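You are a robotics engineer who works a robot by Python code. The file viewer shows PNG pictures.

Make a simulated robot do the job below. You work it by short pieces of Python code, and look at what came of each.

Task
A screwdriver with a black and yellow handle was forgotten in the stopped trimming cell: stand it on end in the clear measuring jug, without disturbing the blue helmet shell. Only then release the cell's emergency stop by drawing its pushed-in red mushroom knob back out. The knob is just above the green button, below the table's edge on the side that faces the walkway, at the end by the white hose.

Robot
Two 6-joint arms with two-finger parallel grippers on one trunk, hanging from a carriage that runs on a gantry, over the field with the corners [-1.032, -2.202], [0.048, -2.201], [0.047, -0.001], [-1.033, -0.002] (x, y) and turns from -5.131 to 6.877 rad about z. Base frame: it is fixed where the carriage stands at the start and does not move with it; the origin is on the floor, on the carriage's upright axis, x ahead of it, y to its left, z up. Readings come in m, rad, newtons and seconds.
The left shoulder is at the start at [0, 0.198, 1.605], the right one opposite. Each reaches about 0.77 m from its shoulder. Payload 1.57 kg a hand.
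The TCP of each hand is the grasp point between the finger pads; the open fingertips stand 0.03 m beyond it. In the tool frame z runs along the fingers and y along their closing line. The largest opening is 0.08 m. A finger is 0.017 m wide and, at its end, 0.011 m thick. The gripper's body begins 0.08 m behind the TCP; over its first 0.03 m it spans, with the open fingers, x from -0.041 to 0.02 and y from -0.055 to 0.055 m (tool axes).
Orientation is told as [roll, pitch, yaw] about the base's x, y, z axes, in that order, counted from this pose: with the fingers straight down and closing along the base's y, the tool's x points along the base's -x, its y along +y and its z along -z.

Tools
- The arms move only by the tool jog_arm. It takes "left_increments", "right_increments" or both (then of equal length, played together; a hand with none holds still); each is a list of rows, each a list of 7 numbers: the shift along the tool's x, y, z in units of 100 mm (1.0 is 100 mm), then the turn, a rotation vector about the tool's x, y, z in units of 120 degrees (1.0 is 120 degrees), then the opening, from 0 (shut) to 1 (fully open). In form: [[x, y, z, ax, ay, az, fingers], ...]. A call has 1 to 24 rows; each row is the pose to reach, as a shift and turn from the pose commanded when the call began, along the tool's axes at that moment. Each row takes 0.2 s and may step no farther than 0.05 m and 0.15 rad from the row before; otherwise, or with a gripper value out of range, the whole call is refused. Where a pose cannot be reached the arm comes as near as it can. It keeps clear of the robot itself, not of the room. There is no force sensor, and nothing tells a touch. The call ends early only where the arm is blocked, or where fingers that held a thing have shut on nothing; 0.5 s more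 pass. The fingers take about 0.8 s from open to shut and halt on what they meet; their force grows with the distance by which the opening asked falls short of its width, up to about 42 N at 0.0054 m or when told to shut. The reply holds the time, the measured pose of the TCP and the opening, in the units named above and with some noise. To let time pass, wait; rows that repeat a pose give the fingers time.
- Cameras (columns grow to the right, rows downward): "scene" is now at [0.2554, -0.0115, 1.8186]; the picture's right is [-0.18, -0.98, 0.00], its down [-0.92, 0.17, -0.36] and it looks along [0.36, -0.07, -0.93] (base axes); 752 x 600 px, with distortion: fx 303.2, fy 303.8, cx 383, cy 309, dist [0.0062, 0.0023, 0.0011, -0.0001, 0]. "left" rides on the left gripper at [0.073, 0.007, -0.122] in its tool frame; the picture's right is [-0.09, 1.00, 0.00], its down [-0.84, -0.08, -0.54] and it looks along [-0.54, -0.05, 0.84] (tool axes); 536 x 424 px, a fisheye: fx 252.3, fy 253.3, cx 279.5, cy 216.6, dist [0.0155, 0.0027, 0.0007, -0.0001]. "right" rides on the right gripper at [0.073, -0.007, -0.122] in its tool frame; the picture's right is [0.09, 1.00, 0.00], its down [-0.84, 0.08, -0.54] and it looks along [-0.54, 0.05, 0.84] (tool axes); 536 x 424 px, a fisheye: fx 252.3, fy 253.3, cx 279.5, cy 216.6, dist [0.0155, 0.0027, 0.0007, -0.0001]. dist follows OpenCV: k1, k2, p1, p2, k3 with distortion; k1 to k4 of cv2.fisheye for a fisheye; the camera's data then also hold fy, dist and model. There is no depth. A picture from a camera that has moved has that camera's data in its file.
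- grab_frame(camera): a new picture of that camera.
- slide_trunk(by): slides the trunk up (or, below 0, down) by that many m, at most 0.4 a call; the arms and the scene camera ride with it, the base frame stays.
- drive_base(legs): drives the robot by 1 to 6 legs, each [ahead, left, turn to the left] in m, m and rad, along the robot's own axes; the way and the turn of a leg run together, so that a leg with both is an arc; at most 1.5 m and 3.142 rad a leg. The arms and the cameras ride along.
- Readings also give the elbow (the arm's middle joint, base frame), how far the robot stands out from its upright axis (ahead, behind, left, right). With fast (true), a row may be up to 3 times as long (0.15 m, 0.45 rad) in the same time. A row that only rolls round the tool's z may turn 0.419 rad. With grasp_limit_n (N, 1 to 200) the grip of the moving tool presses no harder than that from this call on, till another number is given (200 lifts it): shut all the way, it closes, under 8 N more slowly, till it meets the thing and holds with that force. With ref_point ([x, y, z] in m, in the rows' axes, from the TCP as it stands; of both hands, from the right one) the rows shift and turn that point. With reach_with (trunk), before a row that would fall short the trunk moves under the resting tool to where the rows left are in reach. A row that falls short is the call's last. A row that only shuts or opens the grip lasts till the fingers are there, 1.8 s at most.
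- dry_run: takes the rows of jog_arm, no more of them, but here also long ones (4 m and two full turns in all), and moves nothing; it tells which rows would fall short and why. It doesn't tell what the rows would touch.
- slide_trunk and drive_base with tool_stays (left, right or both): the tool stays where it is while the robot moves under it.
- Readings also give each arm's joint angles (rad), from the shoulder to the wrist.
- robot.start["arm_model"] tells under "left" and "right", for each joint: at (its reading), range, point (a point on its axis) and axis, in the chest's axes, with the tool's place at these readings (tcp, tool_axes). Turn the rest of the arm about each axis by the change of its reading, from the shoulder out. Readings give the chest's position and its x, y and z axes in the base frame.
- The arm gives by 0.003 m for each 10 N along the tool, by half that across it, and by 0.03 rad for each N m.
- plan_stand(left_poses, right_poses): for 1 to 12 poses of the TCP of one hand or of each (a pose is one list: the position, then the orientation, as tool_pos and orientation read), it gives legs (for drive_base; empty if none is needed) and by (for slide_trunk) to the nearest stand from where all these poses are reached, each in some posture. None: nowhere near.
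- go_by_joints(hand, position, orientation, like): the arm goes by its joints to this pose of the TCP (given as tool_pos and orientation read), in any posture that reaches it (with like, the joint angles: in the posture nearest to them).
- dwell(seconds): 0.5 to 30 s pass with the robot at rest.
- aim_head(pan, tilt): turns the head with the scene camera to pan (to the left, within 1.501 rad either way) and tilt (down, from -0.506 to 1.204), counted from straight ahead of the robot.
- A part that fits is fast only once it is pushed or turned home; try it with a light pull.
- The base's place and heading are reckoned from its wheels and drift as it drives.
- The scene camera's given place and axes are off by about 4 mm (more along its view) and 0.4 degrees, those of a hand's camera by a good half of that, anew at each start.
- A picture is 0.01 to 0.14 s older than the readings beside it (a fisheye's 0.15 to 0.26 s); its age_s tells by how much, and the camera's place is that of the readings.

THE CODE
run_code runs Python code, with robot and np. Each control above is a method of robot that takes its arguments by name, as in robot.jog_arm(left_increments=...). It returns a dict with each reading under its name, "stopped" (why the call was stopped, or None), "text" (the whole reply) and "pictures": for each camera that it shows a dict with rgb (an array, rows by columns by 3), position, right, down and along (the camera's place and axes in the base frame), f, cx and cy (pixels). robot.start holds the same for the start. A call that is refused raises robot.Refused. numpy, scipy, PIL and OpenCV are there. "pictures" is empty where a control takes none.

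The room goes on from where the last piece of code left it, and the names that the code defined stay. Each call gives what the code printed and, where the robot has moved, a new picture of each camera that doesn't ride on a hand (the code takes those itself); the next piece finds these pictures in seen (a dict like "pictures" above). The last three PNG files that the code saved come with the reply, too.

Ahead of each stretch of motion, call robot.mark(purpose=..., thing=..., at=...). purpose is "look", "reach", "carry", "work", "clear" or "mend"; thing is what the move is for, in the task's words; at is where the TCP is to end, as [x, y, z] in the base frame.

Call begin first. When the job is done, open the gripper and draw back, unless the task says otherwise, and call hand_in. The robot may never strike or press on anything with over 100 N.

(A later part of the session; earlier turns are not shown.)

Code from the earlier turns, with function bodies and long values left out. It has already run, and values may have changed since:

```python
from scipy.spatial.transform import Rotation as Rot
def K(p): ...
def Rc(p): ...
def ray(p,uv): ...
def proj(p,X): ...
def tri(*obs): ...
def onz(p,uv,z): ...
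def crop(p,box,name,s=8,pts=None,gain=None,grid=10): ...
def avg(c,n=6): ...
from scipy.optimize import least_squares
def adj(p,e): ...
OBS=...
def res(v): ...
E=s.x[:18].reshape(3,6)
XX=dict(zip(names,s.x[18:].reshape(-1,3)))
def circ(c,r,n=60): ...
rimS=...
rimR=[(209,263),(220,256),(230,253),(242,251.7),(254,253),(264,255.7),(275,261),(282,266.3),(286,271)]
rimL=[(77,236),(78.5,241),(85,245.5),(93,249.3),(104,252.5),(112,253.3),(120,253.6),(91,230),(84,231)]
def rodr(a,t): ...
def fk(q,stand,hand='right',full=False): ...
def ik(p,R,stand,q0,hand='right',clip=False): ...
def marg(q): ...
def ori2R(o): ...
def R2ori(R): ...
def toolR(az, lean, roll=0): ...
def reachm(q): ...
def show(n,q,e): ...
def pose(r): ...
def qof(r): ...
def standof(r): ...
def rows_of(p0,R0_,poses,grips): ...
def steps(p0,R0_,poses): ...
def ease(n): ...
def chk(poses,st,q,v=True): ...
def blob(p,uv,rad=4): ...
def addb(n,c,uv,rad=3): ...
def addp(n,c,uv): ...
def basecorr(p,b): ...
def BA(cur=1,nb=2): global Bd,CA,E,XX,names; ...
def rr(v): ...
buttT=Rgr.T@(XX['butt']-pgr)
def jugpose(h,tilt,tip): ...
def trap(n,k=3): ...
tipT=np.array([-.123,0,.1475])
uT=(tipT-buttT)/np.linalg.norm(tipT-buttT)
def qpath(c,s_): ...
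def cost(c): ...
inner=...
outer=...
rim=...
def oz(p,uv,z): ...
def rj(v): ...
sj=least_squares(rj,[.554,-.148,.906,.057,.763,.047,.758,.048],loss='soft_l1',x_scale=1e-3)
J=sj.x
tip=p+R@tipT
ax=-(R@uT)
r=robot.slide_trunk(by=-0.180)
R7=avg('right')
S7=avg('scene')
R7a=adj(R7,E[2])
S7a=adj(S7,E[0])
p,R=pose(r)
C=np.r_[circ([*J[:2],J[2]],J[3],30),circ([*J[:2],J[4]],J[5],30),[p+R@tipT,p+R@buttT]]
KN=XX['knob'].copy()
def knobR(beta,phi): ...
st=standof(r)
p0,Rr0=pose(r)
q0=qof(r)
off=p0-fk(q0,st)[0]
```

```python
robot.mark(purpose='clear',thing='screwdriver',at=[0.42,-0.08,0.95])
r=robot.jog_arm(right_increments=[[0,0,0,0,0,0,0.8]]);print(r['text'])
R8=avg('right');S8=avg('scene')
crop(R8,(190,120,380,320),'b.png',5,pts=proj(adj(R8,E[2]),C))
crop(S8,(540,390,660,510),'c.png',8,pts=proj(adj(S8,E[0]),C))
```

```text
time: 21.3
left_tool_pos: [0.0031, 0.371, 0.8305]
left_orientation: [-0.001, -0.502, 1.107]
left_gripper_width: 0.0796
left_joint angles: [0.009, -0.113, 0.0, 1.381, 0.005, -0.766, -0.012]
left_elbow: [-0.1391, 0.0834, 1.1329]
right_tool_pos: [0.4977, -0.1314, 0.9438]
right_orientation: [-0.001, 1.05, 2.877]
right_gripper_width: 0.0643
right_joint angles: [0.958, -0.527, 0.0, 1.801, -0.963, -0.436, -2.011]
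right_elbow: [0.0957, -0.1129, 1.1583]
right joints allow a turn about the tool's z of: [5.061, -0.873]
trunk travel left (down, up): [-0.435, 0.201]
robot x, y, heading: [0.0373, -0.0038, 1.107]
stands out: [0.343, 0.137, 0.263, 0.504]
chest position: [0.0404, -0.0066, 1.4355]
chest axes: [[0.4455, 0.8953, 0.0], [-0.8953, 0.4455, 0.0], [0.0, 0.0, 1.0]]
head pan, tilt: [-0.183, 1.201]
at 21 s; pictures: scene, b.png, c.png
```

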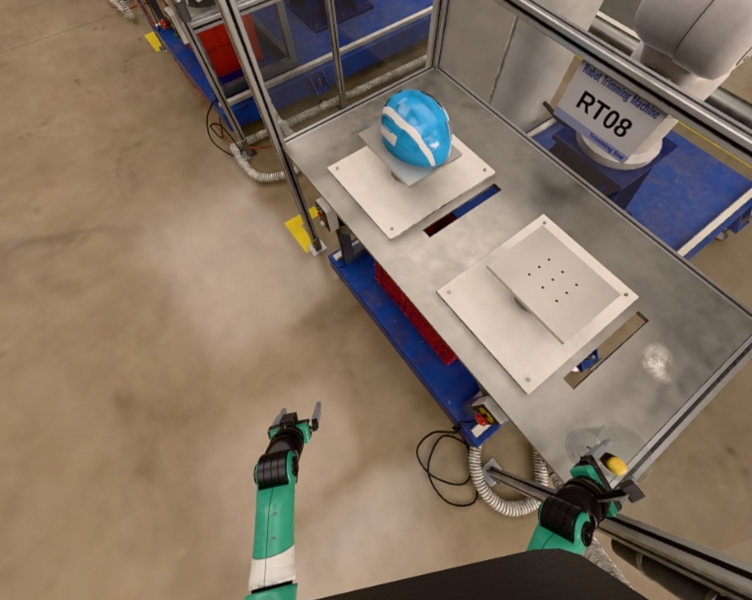

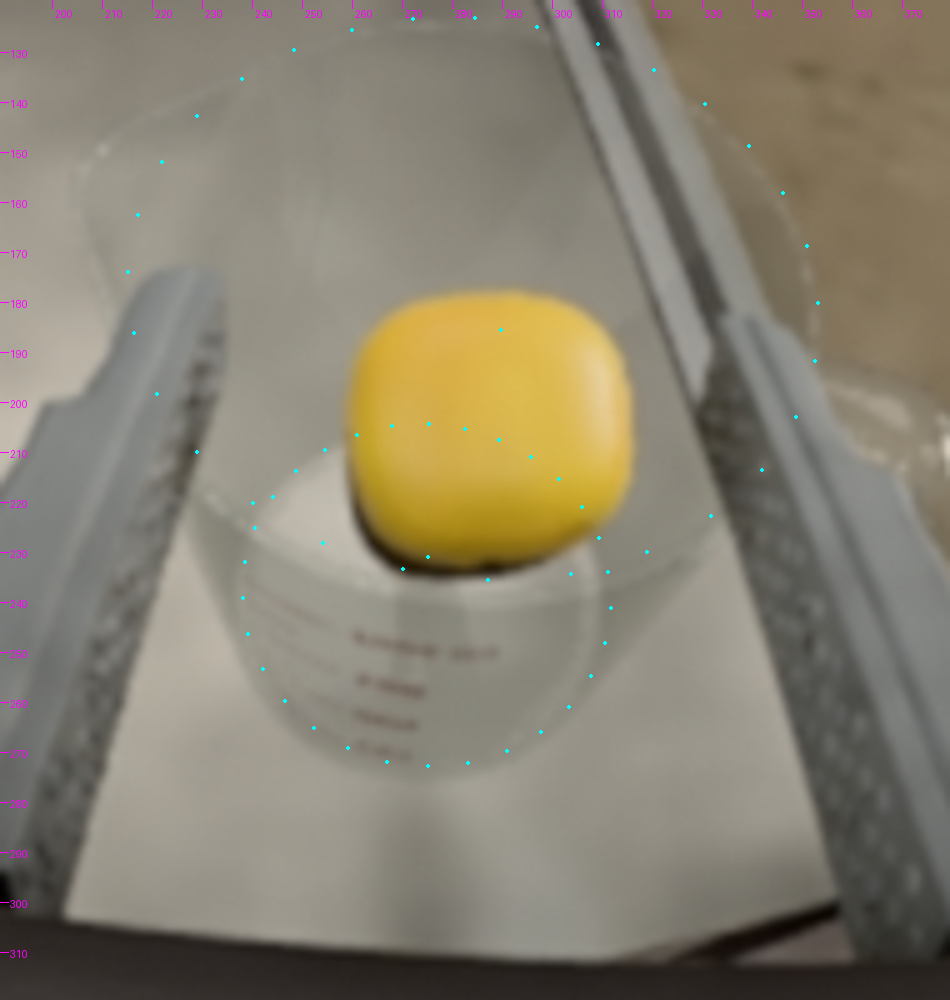

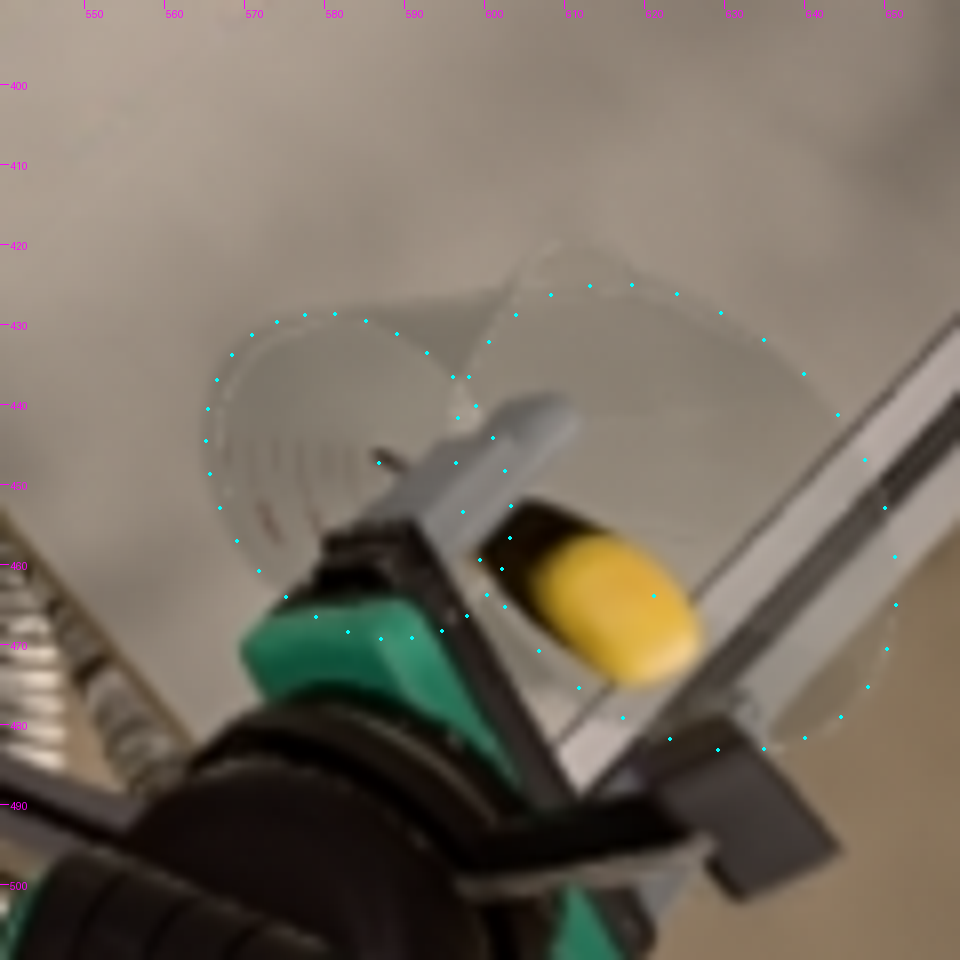

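```python
st=standof(r);p0,Rr0=pose(r);q0=qof(r);off=p0-fk(q0,st)[0]
S8a=adj(S8,E[0]);R8a=adj(R8,E[2])
b8,e8=tri((S8a,(615.5,465.5)),(R8a,(287.5,205.5)));print('butt',b8,e8)
t8=np.array([.562,-.149,.766]);d8=(b8-t8)/np.linalg.norm(b8-t8);print(np.degrees(np.arccos(d8[2])))
Rk=knobR(48,17);Tk=KN-Rk[:,2]*.018;zk=1.318
q,e=ik(Tk,Rk,[st[0],st[1],zk,st[3]],[-.1,-.15,1.03,-.81,-.84,-1.38]);show('grasp',q,e)
q_,e=ik(Tk+[-.015,0,0],Rk,[st[0],st[1],zk,st[3]],q);show('pulled',q_,e)
q2,e=ik(Tk+[-.012,-.008,.035],Rk,[st[0],st[1],zk,st[3]],q);show('pre',q2,e)
FP=np.array([[x,y,z] for x in(-.009,.009) for y in(-.032,.032,-.044,.044) for z in(-.02,0,.015,.03)])
def clear(T,R):
    Pn=T+FP@R.T; w=Pn-t8; s_=np.clip(w@d8,0,.2); ds=np.linalg.norm(w-s_[:,None]*d8,axis=1).min()-.018
    rho=np.linalg.norm(Pn[:,:2]-J[:2],axis=1); dj=np.hypot(np.maximum(rho-.059,0),np.maximum(Pn[:,2]-.906,0)).min()
    return ds,dj
ss=np.linspace(0,1,31)[1:-1]
def cost(c):
    o=list(c[:6]*.3)+list(c[6:12]*.7)+list(c[12:]*1.5)
    for s_ in ss:
        q=qpath(c,s_);T,R,pts,_=fk(q,st,full=True);ds,dj=clear(T+off*(1-s_),R)
        o+=[300*max(0,.013+.02*s_-ds),200*max(0,.014+.04*s_-dj),30*max(0,.1-marg(q).min()),200*max(0,.014-reachm(q)),100*max(0,.065-np.linalg.norm((pts[4]-pts[1])[:2])),10*max(0,.25+q[4])]
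    Ts=np.array([fk(qpath(c,s_),st)[0] for s_ in np.linspace(0,1,11)])
    o+=list((np.diff(Ts,axis=0)*20).ravel())
    return o
c=least_squares(cost,np.zeros(18),max_nfev=60).x
poses=[]
for s_ in trap(14):
    q=qpath(c,s_);T,R,pts,_=fk(q,st,full=True);poses.append((T+off*(1-s_),R))
    print(T.round(3),R[:,2].round(2),np.round(clear(*poses[-1]),3),'wr',pts[4].round(3),q.round(2))
print(steps(p0,Rr0,poses))
rows=rows_of(p0,Rr0,poses,[0.8]*14);print(robot.dry_run(right_increments=rows)['text'])
```

```text
butt [ 0.4999 -0.133   0.946 ] [0.0003, 0.0003]
19.609309829387918
    grasp [-0.13 -0.24  0.98 -1.27 -0.63 -0.75] e 0.0 wrist 0.33 reach 0.035 min 0.33
    pulled [-0.28 -0.25  0.99 -1.21 -0.72 -0.69] e 0.0 wrist 0.24 reach 0.036 min 0.24
    pre [-0.23 -0.38  1.3  -1.05 -0.76 -0.95] e 0.0 wrist 0.2 reach 0.072 min 0.2
[ 0.494 -0.131  0.953] [ 0.84 -0.23 -0.49] [0.013 0.022] wr [ 0.306 -0.08   1.064] [ 0.93 -0.55  1.85 -0.96 -0.48 -1.97]
[ 0.484 -0.13   0.972] [ 0.84 -0.24 -0.49] [0.014 0.039] wr [ 0.296 -0.076  1.083] [ 0.86 -0.6   1.95 -0.95 -0.58 -1.87]
[ 0.47  -0.128  0.993] [ 0.83 -0.25 -0.51] [0.016 0.058] wr [ 0.284 -0.071  1.107] [ 0.75 -0.66  2.08 -0.92 -0.72 -1.66]
[ 0.458 -0.12   0.997] [ 0.81 -0.23 -0.54] [0.018 0.06 ] wr [ 0.277 -0.067  1.118] [ 0.65 -0.68  2.13 -0.89 -0.82 -1.34]
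[ 0.452 -0.105  0.979] [ 0.78 -0.19 -0.59] [0.024 0.055] wr [ 0.275 -0.062  1.112] [ 0.57 -0.67  2.1  -0.84 -0.86 -1.  ]
[ 0.447 -0.085  0.951] [ 0.76 -0.13 -0.64] [0.025 0.055] wr [ 0.276 -0.056  1.094] [ 0.5  -0.64  2.01 -0.81 -0.85 -0.74]
[ 0.442 -0.064  0.923] [ 0.74 -0.06 -0.67] [0.052 0.052] wr [ 0.275 -0.05   1.073] [ 0.43 -0.61  1.91 -0.8  -0.8  -0.68]
[ 0.434 -0.044  0.902] [ 0.73  0.01 -0.68] [0.087 0.077] wr [ 0.27  -0.047  1.056] [ 0.35 -0.59  1.82 -0.81 -0.75 -0.83]
[ 0.424 -0.026  0.887] [ 0.72  0.08 -0.69] [0.103 0.089] wr [ 0.263 -0.045  1.042] [ 0.25 -0.58  1.75 -0.85 -0.71 -1.09]
[ 0.415 -0.009  0.872] [ 0.71  0.14 -0.69] [0.112 0.095] wr [ 0.256 -0.042  1.028] [ 0.14 -0.56  1.67 -0.9  -0.69 -1.31]
[0.405 0.007 0.853] [ 0.69  0.19 -0.7 ] [0.13  0.109] wr [ 0.25  -0.035  1.01 ] [ 0.01 -0.51  1.57 -0.96 -0.71 -1.34]
[0.397 0.023 0.831] [ 0.68  0.21 -0.71] [0.153 0.126] wr [ 0.245 -0.024  0.991] [-0.12 -0.45  1.44 -1.01 -0.73 -1.18]
[0.392 0.033 0.818] [ 0.67  0.21 -0.71] [0.169 0.138] wr [ 0.241 -0.016  0.978] [-0.2  -0.4   1.34 -1.04 -0.76 -1.02]
[0.389 0.037 0.813] [ 0.67  0.22 -0.71] [0.176 0.143] wr [ 0.239 -0.012  0.973] [-0.23 -0.38  1.3  -1.05 -0.76 -0.95]
(np.float64(0.035296338034500926), 0.39471405580974545)
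every row is in reach
at 21 s; pictures: scene
```

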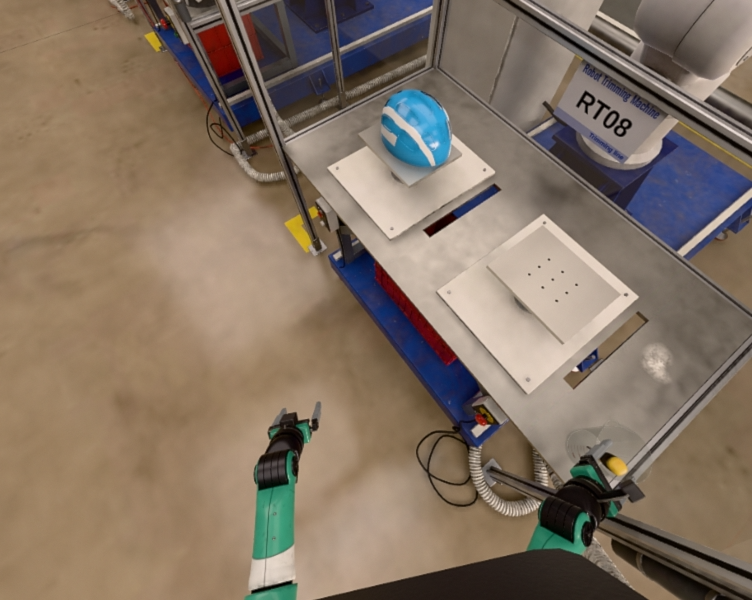

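```python
from scipy.spatial.transform import Slerp
pe,Re=fk(q2,st)
def bez(P,t):
    P=[np.array(x,float) for x in P]
    while len(P)>1:P=[a*(1-t)+b*t for a,b in zip(P,P[1:])]
    return P[0]
def sm(x): x=np.clip(x,0,1);return x*x*(3-2*x)
CP=[p0,[.425,-.113,.972],[.408,-.115,.945],pe]
tt=np.linspace(0,1,200);BP=np.array([bez(CP,t) for t in tt]);L=np.r_[0,np.cumsum(np.linalg.norm(np.diff(BP,axis=0),axis=1))]
Rm=Rr0@rodr([0,1,0],-np.radians(17));print(Rm[:,2])
dv=Rot.from_matrix(Re@Rm.T).as_rotvec()
poses=[];q=q0
for s_ in trap(15,4):
    T=bez(CP,np.interp(s_*L[-1],L,tt));a_=1-(1-min(1,s_/.42))**2
    R=Rot.from_rotvec(dv*sm((s_-.15)/.85)).as_matrix()@Rr0@rodr([0,1,0],-np.radians(17)*a_)
    poses.append((T,R));q,e=ik(T-off,R,st,q)
    print(T.round(3),R[:,2].round(2),np.round(clear(T,R),3),q.round(2),round(e,4))
print(steps(p0,Rr0,poses))
rows=rows_of(p0,Rr0,poses,[0.8]*15);print(robot.dry_run(right_increments=rows)['text'])
```

```text
[ 0.66048956 -0.17796573 -0.72943933]
[ 0.494 -0.13   0.945] [ 0.83 -0.22 -0.52] [0.013 0.016] [ 0.95 -0.54  1.83 -0.9  -0.47 -2.07] 0.0
[ 0.484 -0.128  0.949] [ 0.8  -0.22 -0.56] [0.013 0.018] [ 0.93 -0.56  1.9  -0.77 -0.54 -2.19] 0.0
[ 0.469 -0.124  0.953] [ 0.76 -0.21 -0.61] [0.014 0.028] [ 0.89 -0.6   1.99 -0.66 -0.64 -2.28] 0.0
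[ 0.448 -0.117  0.953] [ 0.72 -0.19 -0.67] [0.022 0.044] [ 0.8  -0.65  2.06 -0.62 -0.76 -2.26] 0.0
[ 0.429 -0.104  0.945] [ 0.69 -0.16 -0.71] [0.037 0.053] [ 0.67 -0.68  2.08 -0.63 -0.84 -2.16] 0.0
[ 0.418 -0.089  0.93 ] [ 0.67 -0.11 -0.73] [0.052 0.061] [ 0.52 -0.68  2.03 -0.66 -0.87 -2.01] 0.0
[ 0.41  -0.072  0.914] [ 0.67 -0.06 -0.74] [0.067 0.07 ] [ 0.38 -0.67  1.96 -0.71 -0.87 -1.84] 0.0
[ 0.405 -0.056  0.898] [ 0.68 -0.   -0.74] [0.082 0.078] [ 0.25 -0.65  1.88 -0.76 -0.85 -1.68] 0.0
[ 0.401 -0.038  0.881] [ 0.68  0.06 -0.73] [0.098 0.088] [ 0.14 -0.62  1.79 -0.81 -0.81 -1.53] 0.0
[ 0.398 -0.021  0.865] [ 0.68  0.12 -0.73] [0.115 0.1  ] [ 0.05 -0.59  1.69 -0.87 -0.77 -1.39] 0.0
[ 0.395 -0.003  0.848] [ 0.67  0.17 -0.72] [0.134 0.112] [-0.04 -0.54  1.58 -0.93 -0.75 -1.25] 0.0
[0.392 0.014 0.833] [ 0.67  0.2  -0.71] [0.152 0.125] [-0.12 -0.48  1.47 -0.99 -0.74 -1.12] 0.0
[0.391 0.026 0.823] [ 0.67  0.21 -0.71] [0.164 0.135] [-0.17 -0.43  1.39 -1.02 -0.75 -1.03] 0.0
[0.39  0.034 0.816] [ 0.67  0.22 -0.71] [0.173 0.141] [-0.21 -0.4   1.33 -1.04 -0.76 -0.98] 0.0
[0.389 0.037 0.813] [ 0.67  0.22 -0.71] [0.176 0.143] [-0.22 -0.38  1.31 -1.05 -0.76 -0.96] 0.0
(np.float64(0.024240208416731104), 0.07353670262296776)
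every row is in reach
at 21 s; pictures: scene
```

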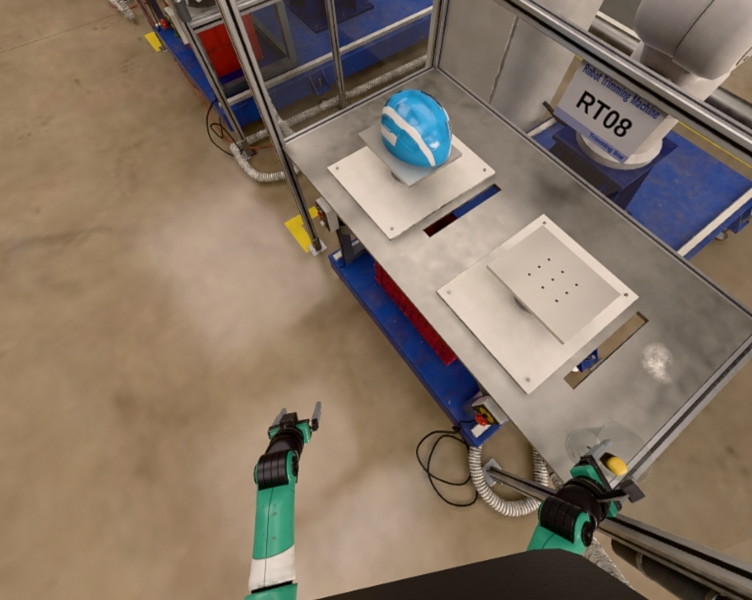

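```python
robot.mark(purpose='clear',thing='screwdriver',at=pe.round(3).tolist())
r=robot.jog_arm(right_increments=rows);print(r['text'])
R9=avg('right');S9=avg('scene');r9=r
PX=np.array(list(XX.values()))
crop(R9,(0,0,536,424),'a.png',2,grid=50,pts=proj(adj(R9,E[2]),PX))
crop(S9,(450,380,670,520),'c.png',5,pts=proj(adj(S9,E[0]),C[:60]))
```

```text
time: 25.0
left_tool_pos: [0.0037, 0.3708, 0.8295]
left_orientation: [-0.001, -0.502, 1.107]
left_gripper_width: 0.0796
left_joint angles: [0.009, -0.113, 0.0, 1.379, 0.005, -0.764, -0.012]
left_elbow: [-0.1391, 0.0834, 1.1329]
right_tool_pos: [0.3901, 0.0348, 0.8124]
right_orientation: [-0.395, 0.694, 2.882]
right_gripper_width: 0.0643
right_joint angles: [-0.227, -0.384, 0.0, 1.307, -1.051, -0.761, -0.951]
right_elbow: [0.1976, -0.1749, 1.1405]
right joints allow a turn about the tool's z of: [3.84, -1.92]
trunk travel left (down, up): [-0.435, 0.201]
robot x, y, heading: [0.0373, -0.0038, 1.107]
stands out: [0.343, 0.151, 0.263, 0.332]
chest position: [0.0404, -0.0066, 1.4355]
chest axes: [[0.4455, 0.8953, 0.0], [-0.8953, 0.4455, 0.0], [0.0, 0.0, 1.0]]
head pan, tilt: [-0.183, 1.201]
at 25 s; pictures: scene, a.png, c.png
```

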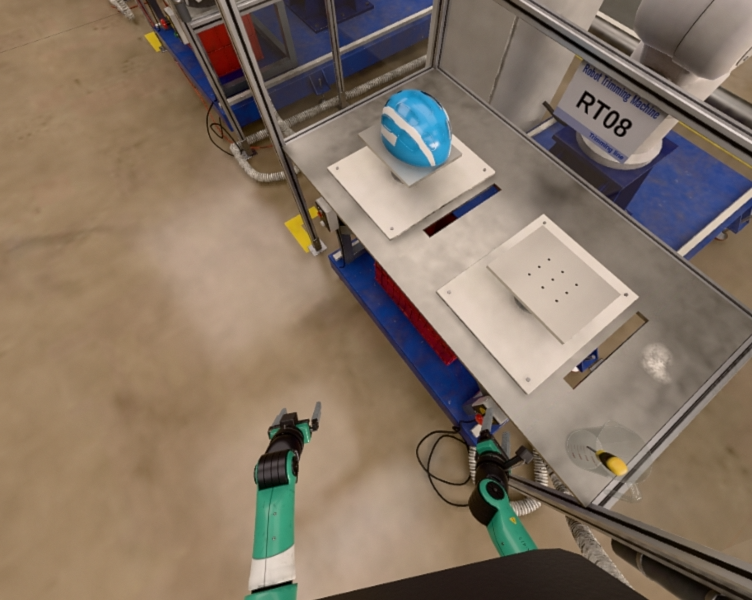

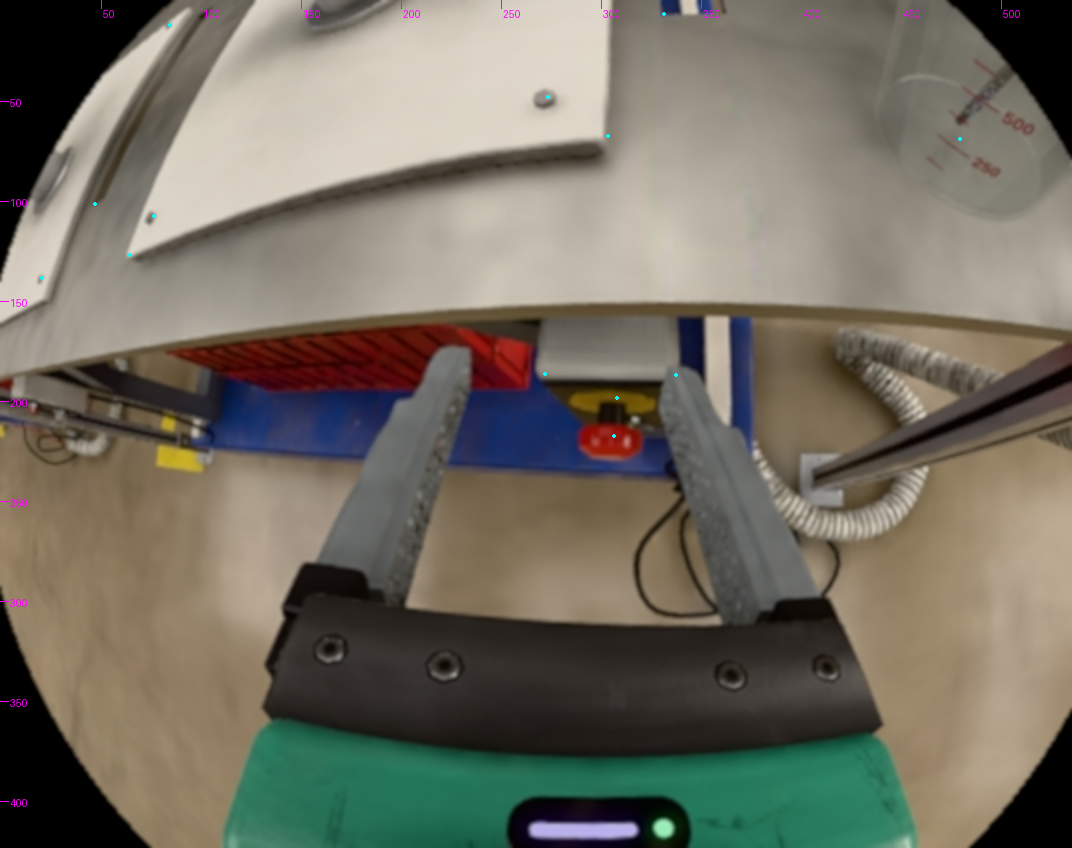

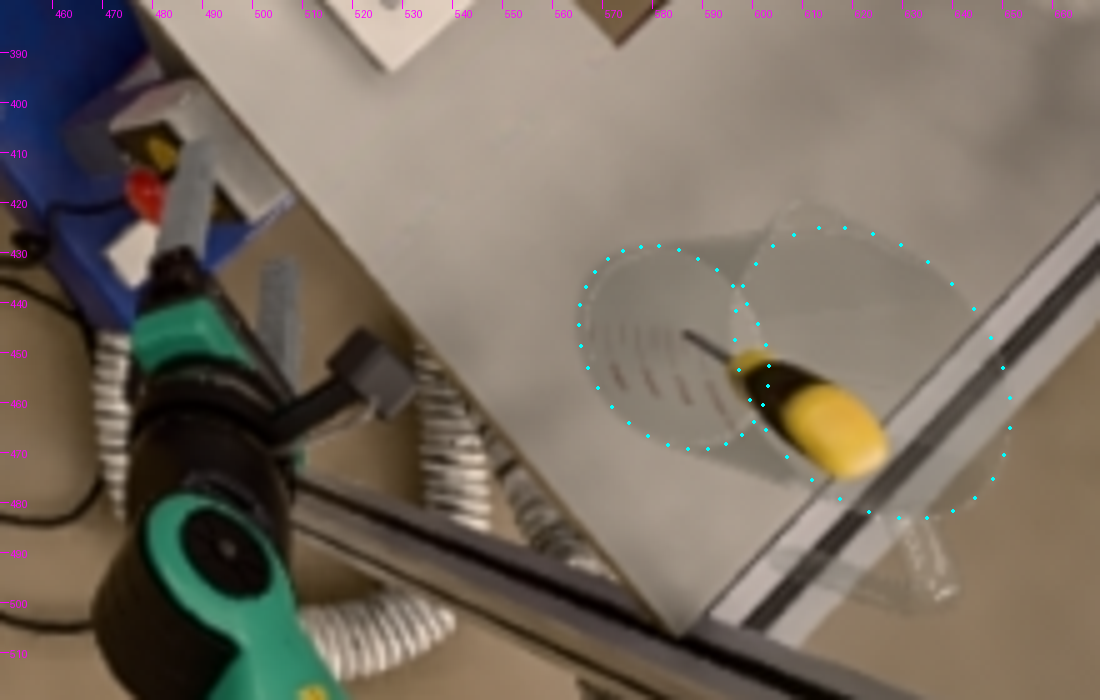

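```python
robot.mark(purpose='reach',thing='red mushroom knob',at=Tk.round(3).tolist())
r=robot.slide_trunk(by=-0.118);print(r['text'])
R10=avg('right');S10=avg('scene');r10=r
crop(R9,(255,170,355,245),'a.png',9,pts=proj(adj(R9,E[2]),PX))
crop(R10,(200,90,390,250),'b.png',6,pts=proj(adj(R10,E[2]),PX))
crop(S10,(450,370,560,480),'c.png',8,pts=proj(adj(S10,E[0]),PX))
```

```text
time: 26.9
left_tool_pos: [0.0026, 0.3701, 0.7149]
left_orientation: [-0.001, -0.502, 1.107]
left_gripper_width: 0.0796
left_joint angles: [0.005, -0.115, 0.0, 1.388, 0.003, -0.77, -0.009]
left_elbow: [-0.1398, 0.0842, 1.0142]
right_tool_pos: [0.3888, 0.0358, 0.6969]
right_orientation: [-0.395, 0.694, 2.882]
right_gripper_width: 0.0643
right_joint angles: [-0.222, -0.387, 0.0, 1.314, -1.047, -0.759, -0.96]
right_elbow: [0.1992, -0.1735, 1.0245]
trunk travel left (down, up): [-0.317, 0.319]
robot x, y, heading: [0.0373, -0.0038, 1.107]
stands out: [0.343, 0.151, 0.263, 0.333]
chest position: [0.0394, -0.0075, 1.3174]
chest axes: [[0.4455, 0.8953, 0.0], [-0.8953, 0.4455, 0.0], [0.0, 0.0, 1.0]]
head pan, tilt: [-0.183, 1.201]
at 27 s; pictures: scene, a.png, b.png, c.png
```

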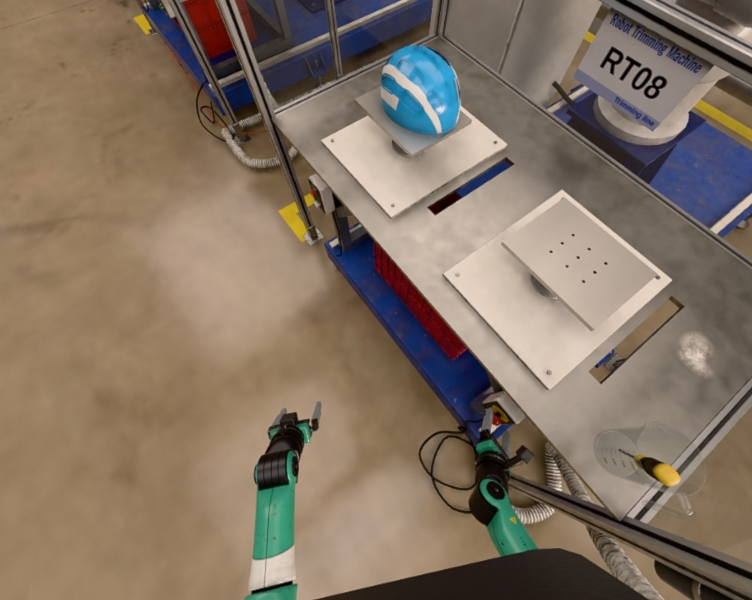

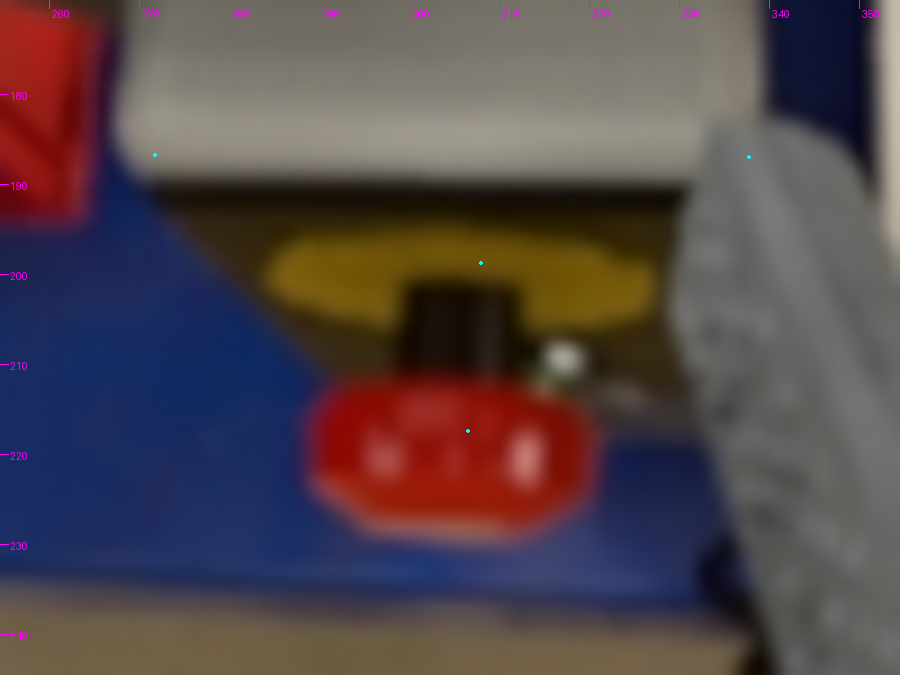

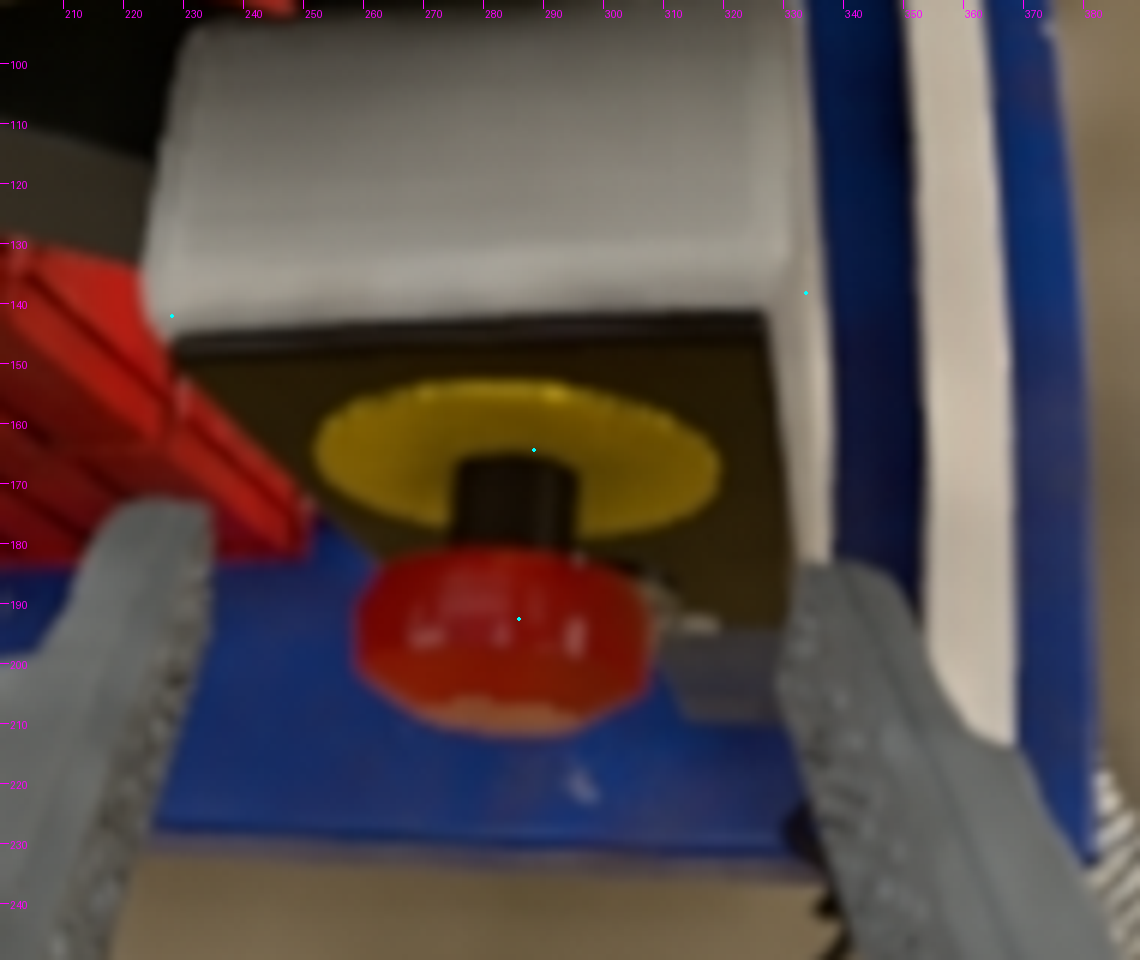

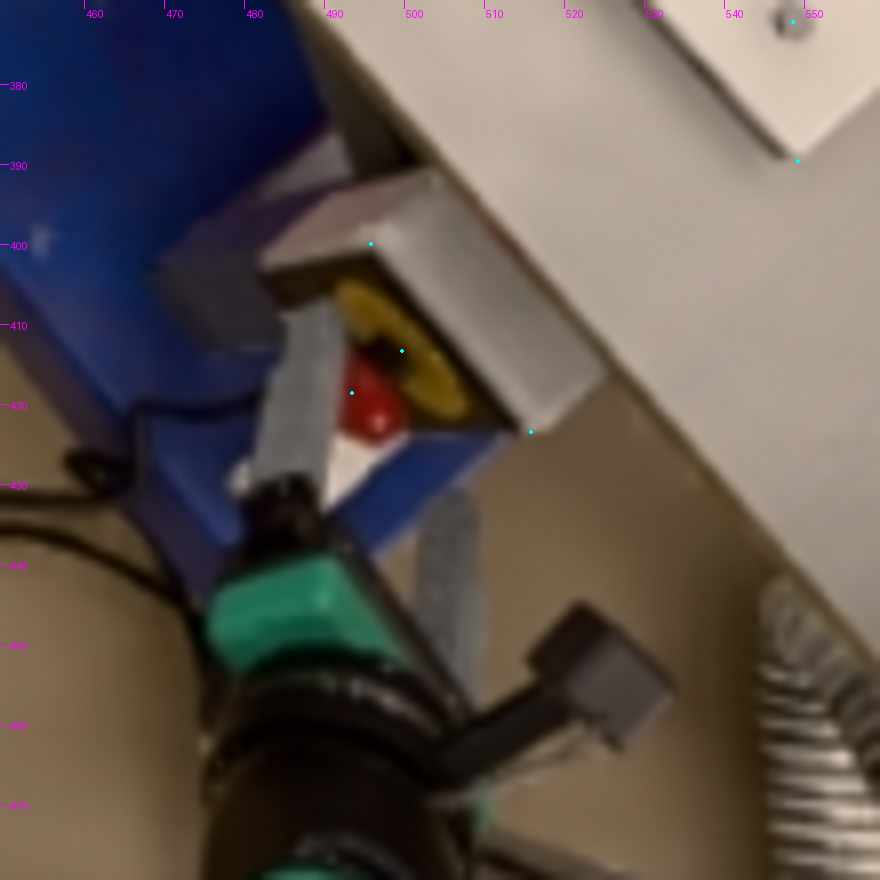

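```python
p0,Rr0=pose(r);R10a=adj(R10,E[2]);R9a=adj(R9,E[2])
for cam in(R10,R10a):
    print('fingertips',proj(cam,[p0+Rr0@[x,y,.03] for x in(.0085,-.0085) for y in(-.032,.032)]).round(1).tolist())
    a_,b_=onz(cam,(258.3,195),.649),onz(cam,(308.7,197.5),.649);print(a_,b_,(a_+b_)/2,np.linalg.norm(a_-b_))
    a_,b_=onz(cam,(251.7,164.3),.649),onz(cam,(319.5,167.5),.649);print('ring',a_,b_,(a_+b_)/2,np.linalg.norm(a_-b_))
print(tri((R10a,(283.5,196.3)),(R9a,(305,219.5))),tri((R10a,(285.6,165.9)),(R9a,(305.5,200.6))))
print(tri((R10a,(283.5,196.3)),(CA['R1'],OBS['knob']['R1']),(CA['L'],OBS['knob']['L']),(CA['R'],OBS['knob']['R'])))
```

```text
fingertips [[232.1, 170.0], [330.0, 178.2], [232.0, 193.2], [325.4, 200.7]]
[0.4092 0.0665 0.649 ] [0.4076 0.0269 0.649 ] [0.4084 0.0467 0.649 ] 0.03963231005127004
ring [0.4352 0.0747 0.649 ] [0.4313 0.0195 0.649 ] [0.43325 0.0471  0.649  ] 0.05533760023709015
fingertips [[238.2, 173.1], [334.6, 181.5], [237.9, 196.0], [329.9, 203.5]]
[0.4112 0.0708 0.649 ] [0.4095 0.0304 0.649 ] [0.41035 0.0506  0.649  ] 0.04043575150779321
ring [0.4376 0.0792 0.649 ] [0.4337 0.0229 0.649 ] [0.43565 0.05105 0.649  ] 0.056434918268745644
(array([0.411 , 0.0507, 0.6464]), [0.0001, 0.0001]) (array([0.434 , 0.0499, 0.6516]), [0.0006, 0.0006])
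(array([0.4123, 0.049 , 0.6492]), [0.0024, 0.0005, 0.0013, 0.0014])
at 27 s; pictures: none, as the robot has not moved
```

```python
KN=np.array([.410,.0487,.648]);Tk=KN-Rk[:,2]*.016
pc=p0+[.0005,0,-.001]  # commanded pose, from the two last readings
poses=[(pc+(Tk-pc)*s_,Rr0) for s_ in ease(4)]
rows=rows_of(pc,Rr0,poses+[poses[-1]],[.8,.8,.8,.8,0])
t=robot.dry_run(right_increments=rows)['text'];print(t)
if 'short' not in t:
    robot.mark(purpose='reach',thing='red mushroom knob',at=Tk.round(3).tolist())
    r=robot.jog_arm(right_increments=rows);print(Tk,r['text'])
    R11=avg('right');S11=avg('scene');r11=r
    crop(R11,(200,70,390,240),'b.png',6)
    crop(S11,(450,370,560,480),'c.png',8)
```

```text
every row is in reach
[0.39929391 0.04522361 0.65937077] time: 29.0
left_tool_pos: [0.0035, 0.3697, 0.713]
left_orientation: [-0.001, -0.502, 1.107]
left_gripper_width: 0.0796
left_joint angles: [0.005, -0.115, 0.0, 1.382, 0.003, -0.766, -0.009]
left_elbow: [-0.1392, 0.0831, 1.0122]
right_tool_pos: [0.3984, 0.0445, 0.6593]
right_orientation: [-0.395, 0.694, 2.882]
right_gripper_width: 0.0377
right_joint angles: [-0.148, -0.236, 0.0, 0.976, -1.274, -0.637, -0.728]
right_elbow: [0.2065, -0.1332, 1.014]
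right joints allow a turn about the tool's z of: [3.665, -2.269]
trunk travel left (down, up): [-0.317, 0.319]
robot x, y, heading: [0.0373, -0.0038, 1.107]
stands out: [0.342, 0.106, 0.263, 0.332]
chest position: [0.0392, -0.0077, 1.3174]
chest axes: [[0.4455, 0.8953, -0.0003], [-0.8953, 0.4455, 0.0], [0.0002, 0.0002, 1.0]]
head pan, tilt: [-0.183, 1.201]
at 29 s; pictures: scene, b.png, c.png
```

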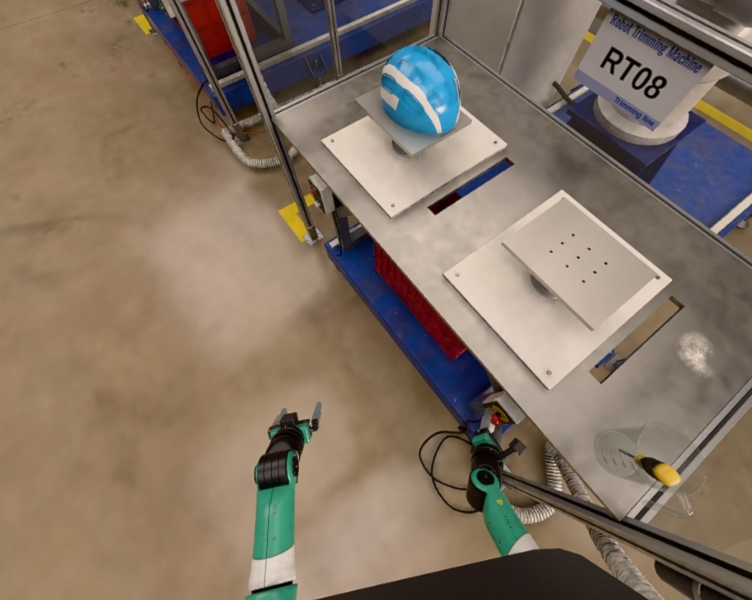

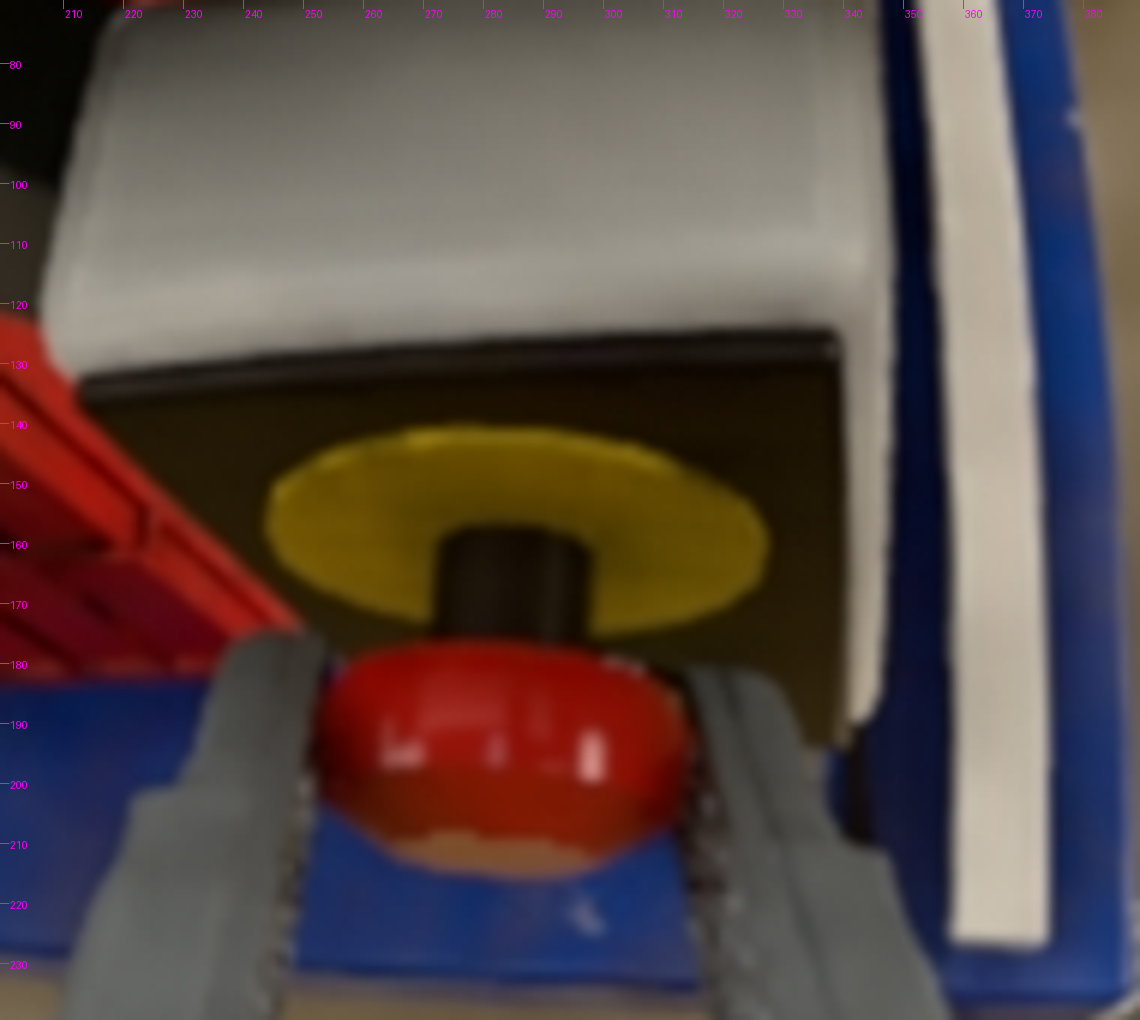

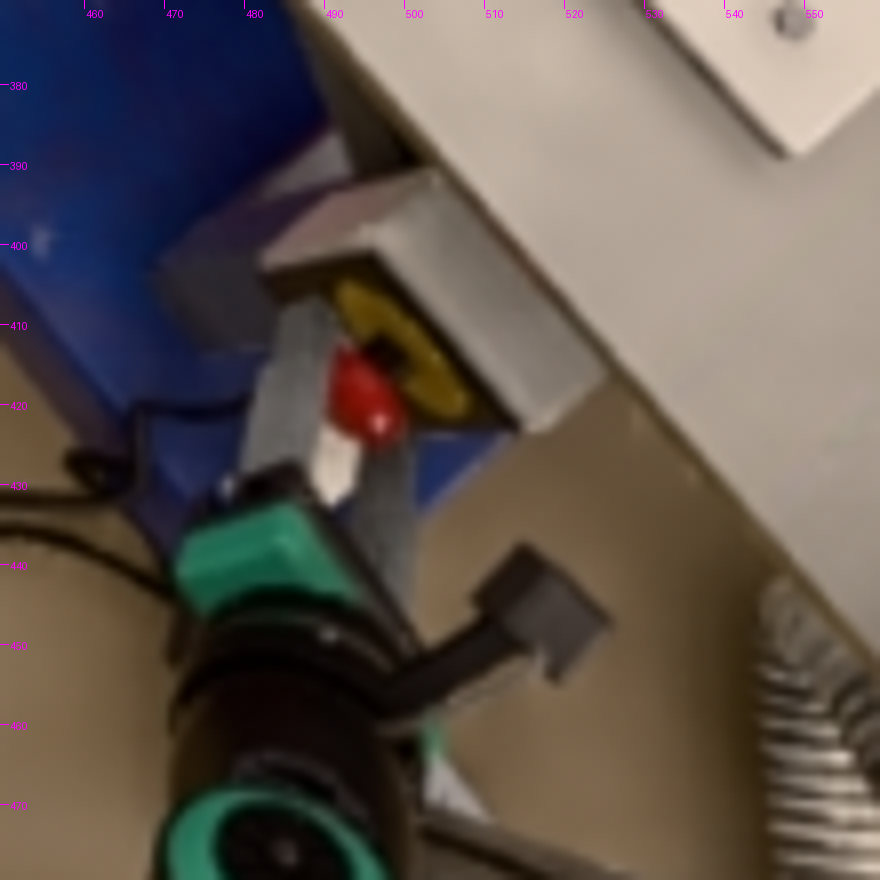

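```python
p0,Rr0=pose(r)
robot.mark(purpose='work',thing='red mushroom knob',at=(p0+[-.012,0,0]).round(3).tolist())
poses=[(p0+np.array([-.012,0,0])*s_,Rr0) for s_ in (.2,.45,.7,.9,1)]
r=robot.jog_arm(right_increments=rows_of(p0,Rr0,poses,[0]*5));print(r['text'])
R12=avg('right');S12=avg('scene');r12=r
crop(R12,(200,70,390,240),'b.png',6)
crop(S12,(450,370,560,480),'c.png',8)
```

```text
time: 30.4
left_tool_pos: [0.0037, 0.3699, 0.7129]
left_orientation: [-0.001, -0.502, 1.107]
left_gripper_width: 0.0796
left_joint angles: [0.005, -0.115, 0.0, 1.381, 0.003, -0.766, -0.009]
left_elbow: [-0.1392, 0.0831, 1.0122]
right_tool_pos: [0.3865, 0.045, 0.6589]
right_orientation: [-0.395, 0.697, 2.878]
right_gripper_width: 0.0377
right_joint angles: [-0.279, -0.241, 0.0, 0.977, -1.22, -0.723, -0.674]
right_elbow: [0.2125, -0.1339, 1.0147]
right joints allow a turn about the tool's z of: [3.665, -2.269]
trunk travel left (down, up): [-0.317, 0.319]
robot x, y, heading: [0.0373, -0.0038, 1.107]
stands out: [0.343, 0.11, 0.263, 0.321]
chest position: [0.0394, -0.0076, 1.3174]
chest axes: [[0.4455, 0.8953, -0.0001], [-0.8953, 0.4455, -0.0001], [0.0, 0.0001, 1.0]]
head pan, tilt: [-0.183, 1.201]
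at 30 s; pictures: scene, b.png, c.png
```

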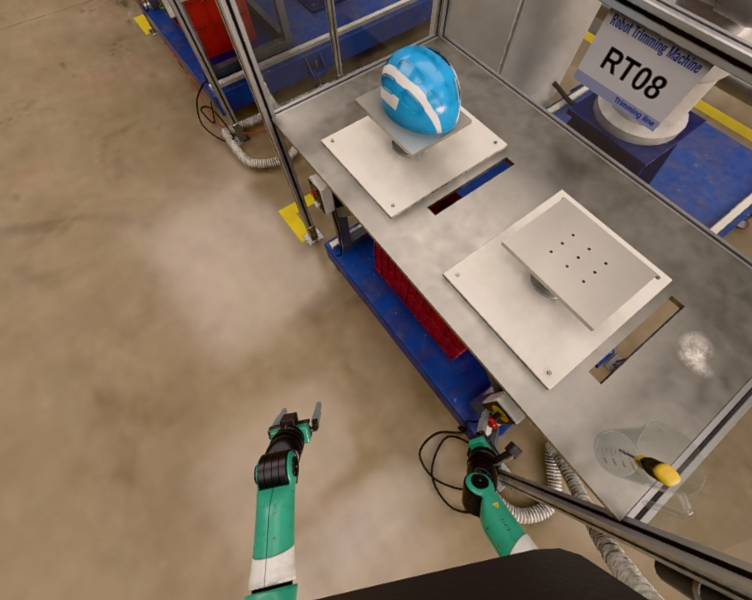

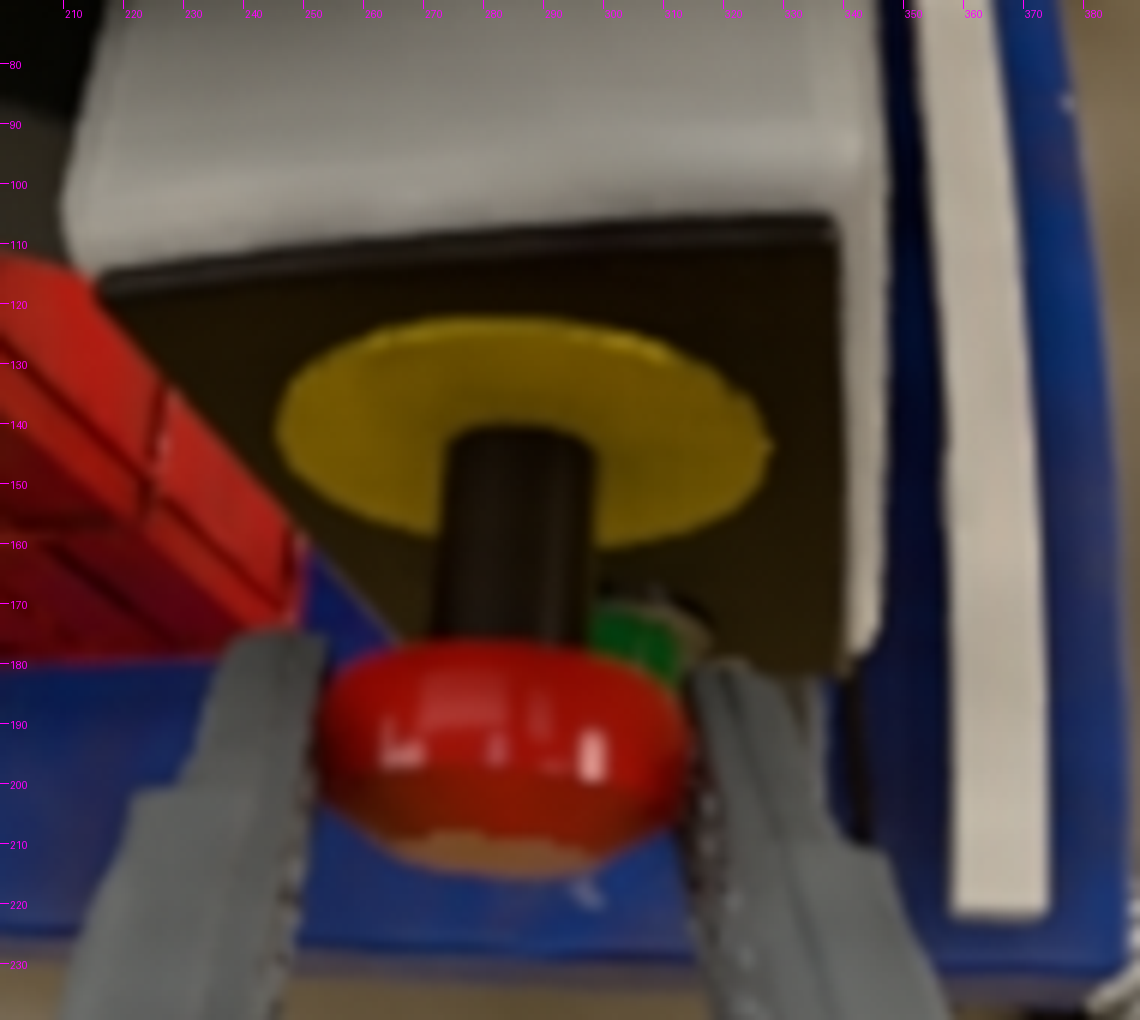

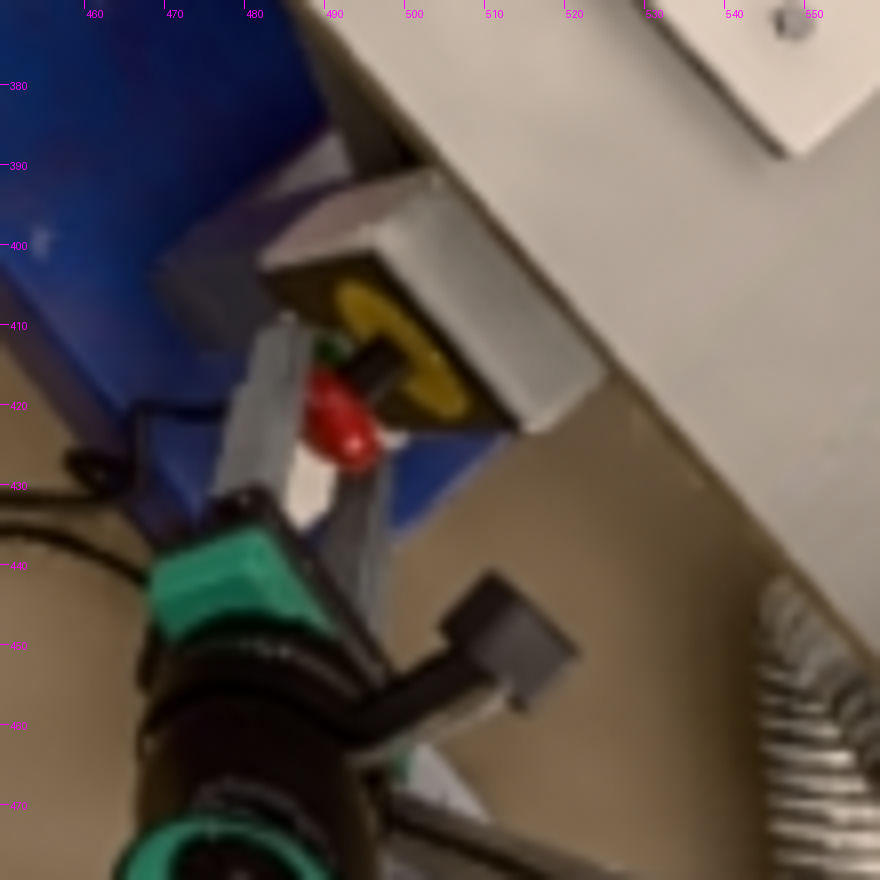

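```python
p0,Rr0=pose(r)
robot.mark(purpose='work',thing='red mushroom knob',at=(p0+[-.005,0,0]).round(3).tolist())
poses=[(p0+np.array([-.005,0,0])*s_,Rr0) for s_ in (.4,.8,1)]
r=robot.jog_arm(right_increments=rows_of(p0,Rr0,poses,[0]*3));print(r['text'])
R13=avg('right');r13=r
crop(R13,(200,70,390,240),'b.png',6)
```

```text
time: 31.4
left_tool_pos: [0.0057, 0.3706, 0.7135]
left_orientation: [-0.002, -0.502, 1.107]
left_gripper_width: 0.0796
left_joint angles: [0.005, -0.115, 0.0, 1.382, 0.003, -0.768, -0.009]
left_elbow: [-0.1392, 0.0831, 1.0122]
right_tool_pos: [0.3863, 0.045, 0.6589]
right_orientation: [-0.394, 0.7, 2.877]
right_gripper_width: 0.0377
right_joint angles: [-0.309, -0.239, 0.0, 0.972, -1.208, -0.74, -0.66]
right_elbow: [0.2095, -0.1363, 1.018]
right joints allow a turn about the tool's z of: [3.665, -2.269]
trunk travel left (down, up): [-0.317, 0.319]
robot x, y, heading: [0.0374, -0.0038, 1.107]
stands out: [0.343, 0.11, 0.262, 0.321]
chest position: [0.0413, -0.0067, 1.3177]
chest axes: [[0.4456, 0.8953, 0.0004], [-0.8953, 0.4456, -0.0015], [-0.0015, 0.0003, 1.0]]
head pan, tilt: [-0.183, 1.201]
at 31 s; pictures: scene, b.png
```

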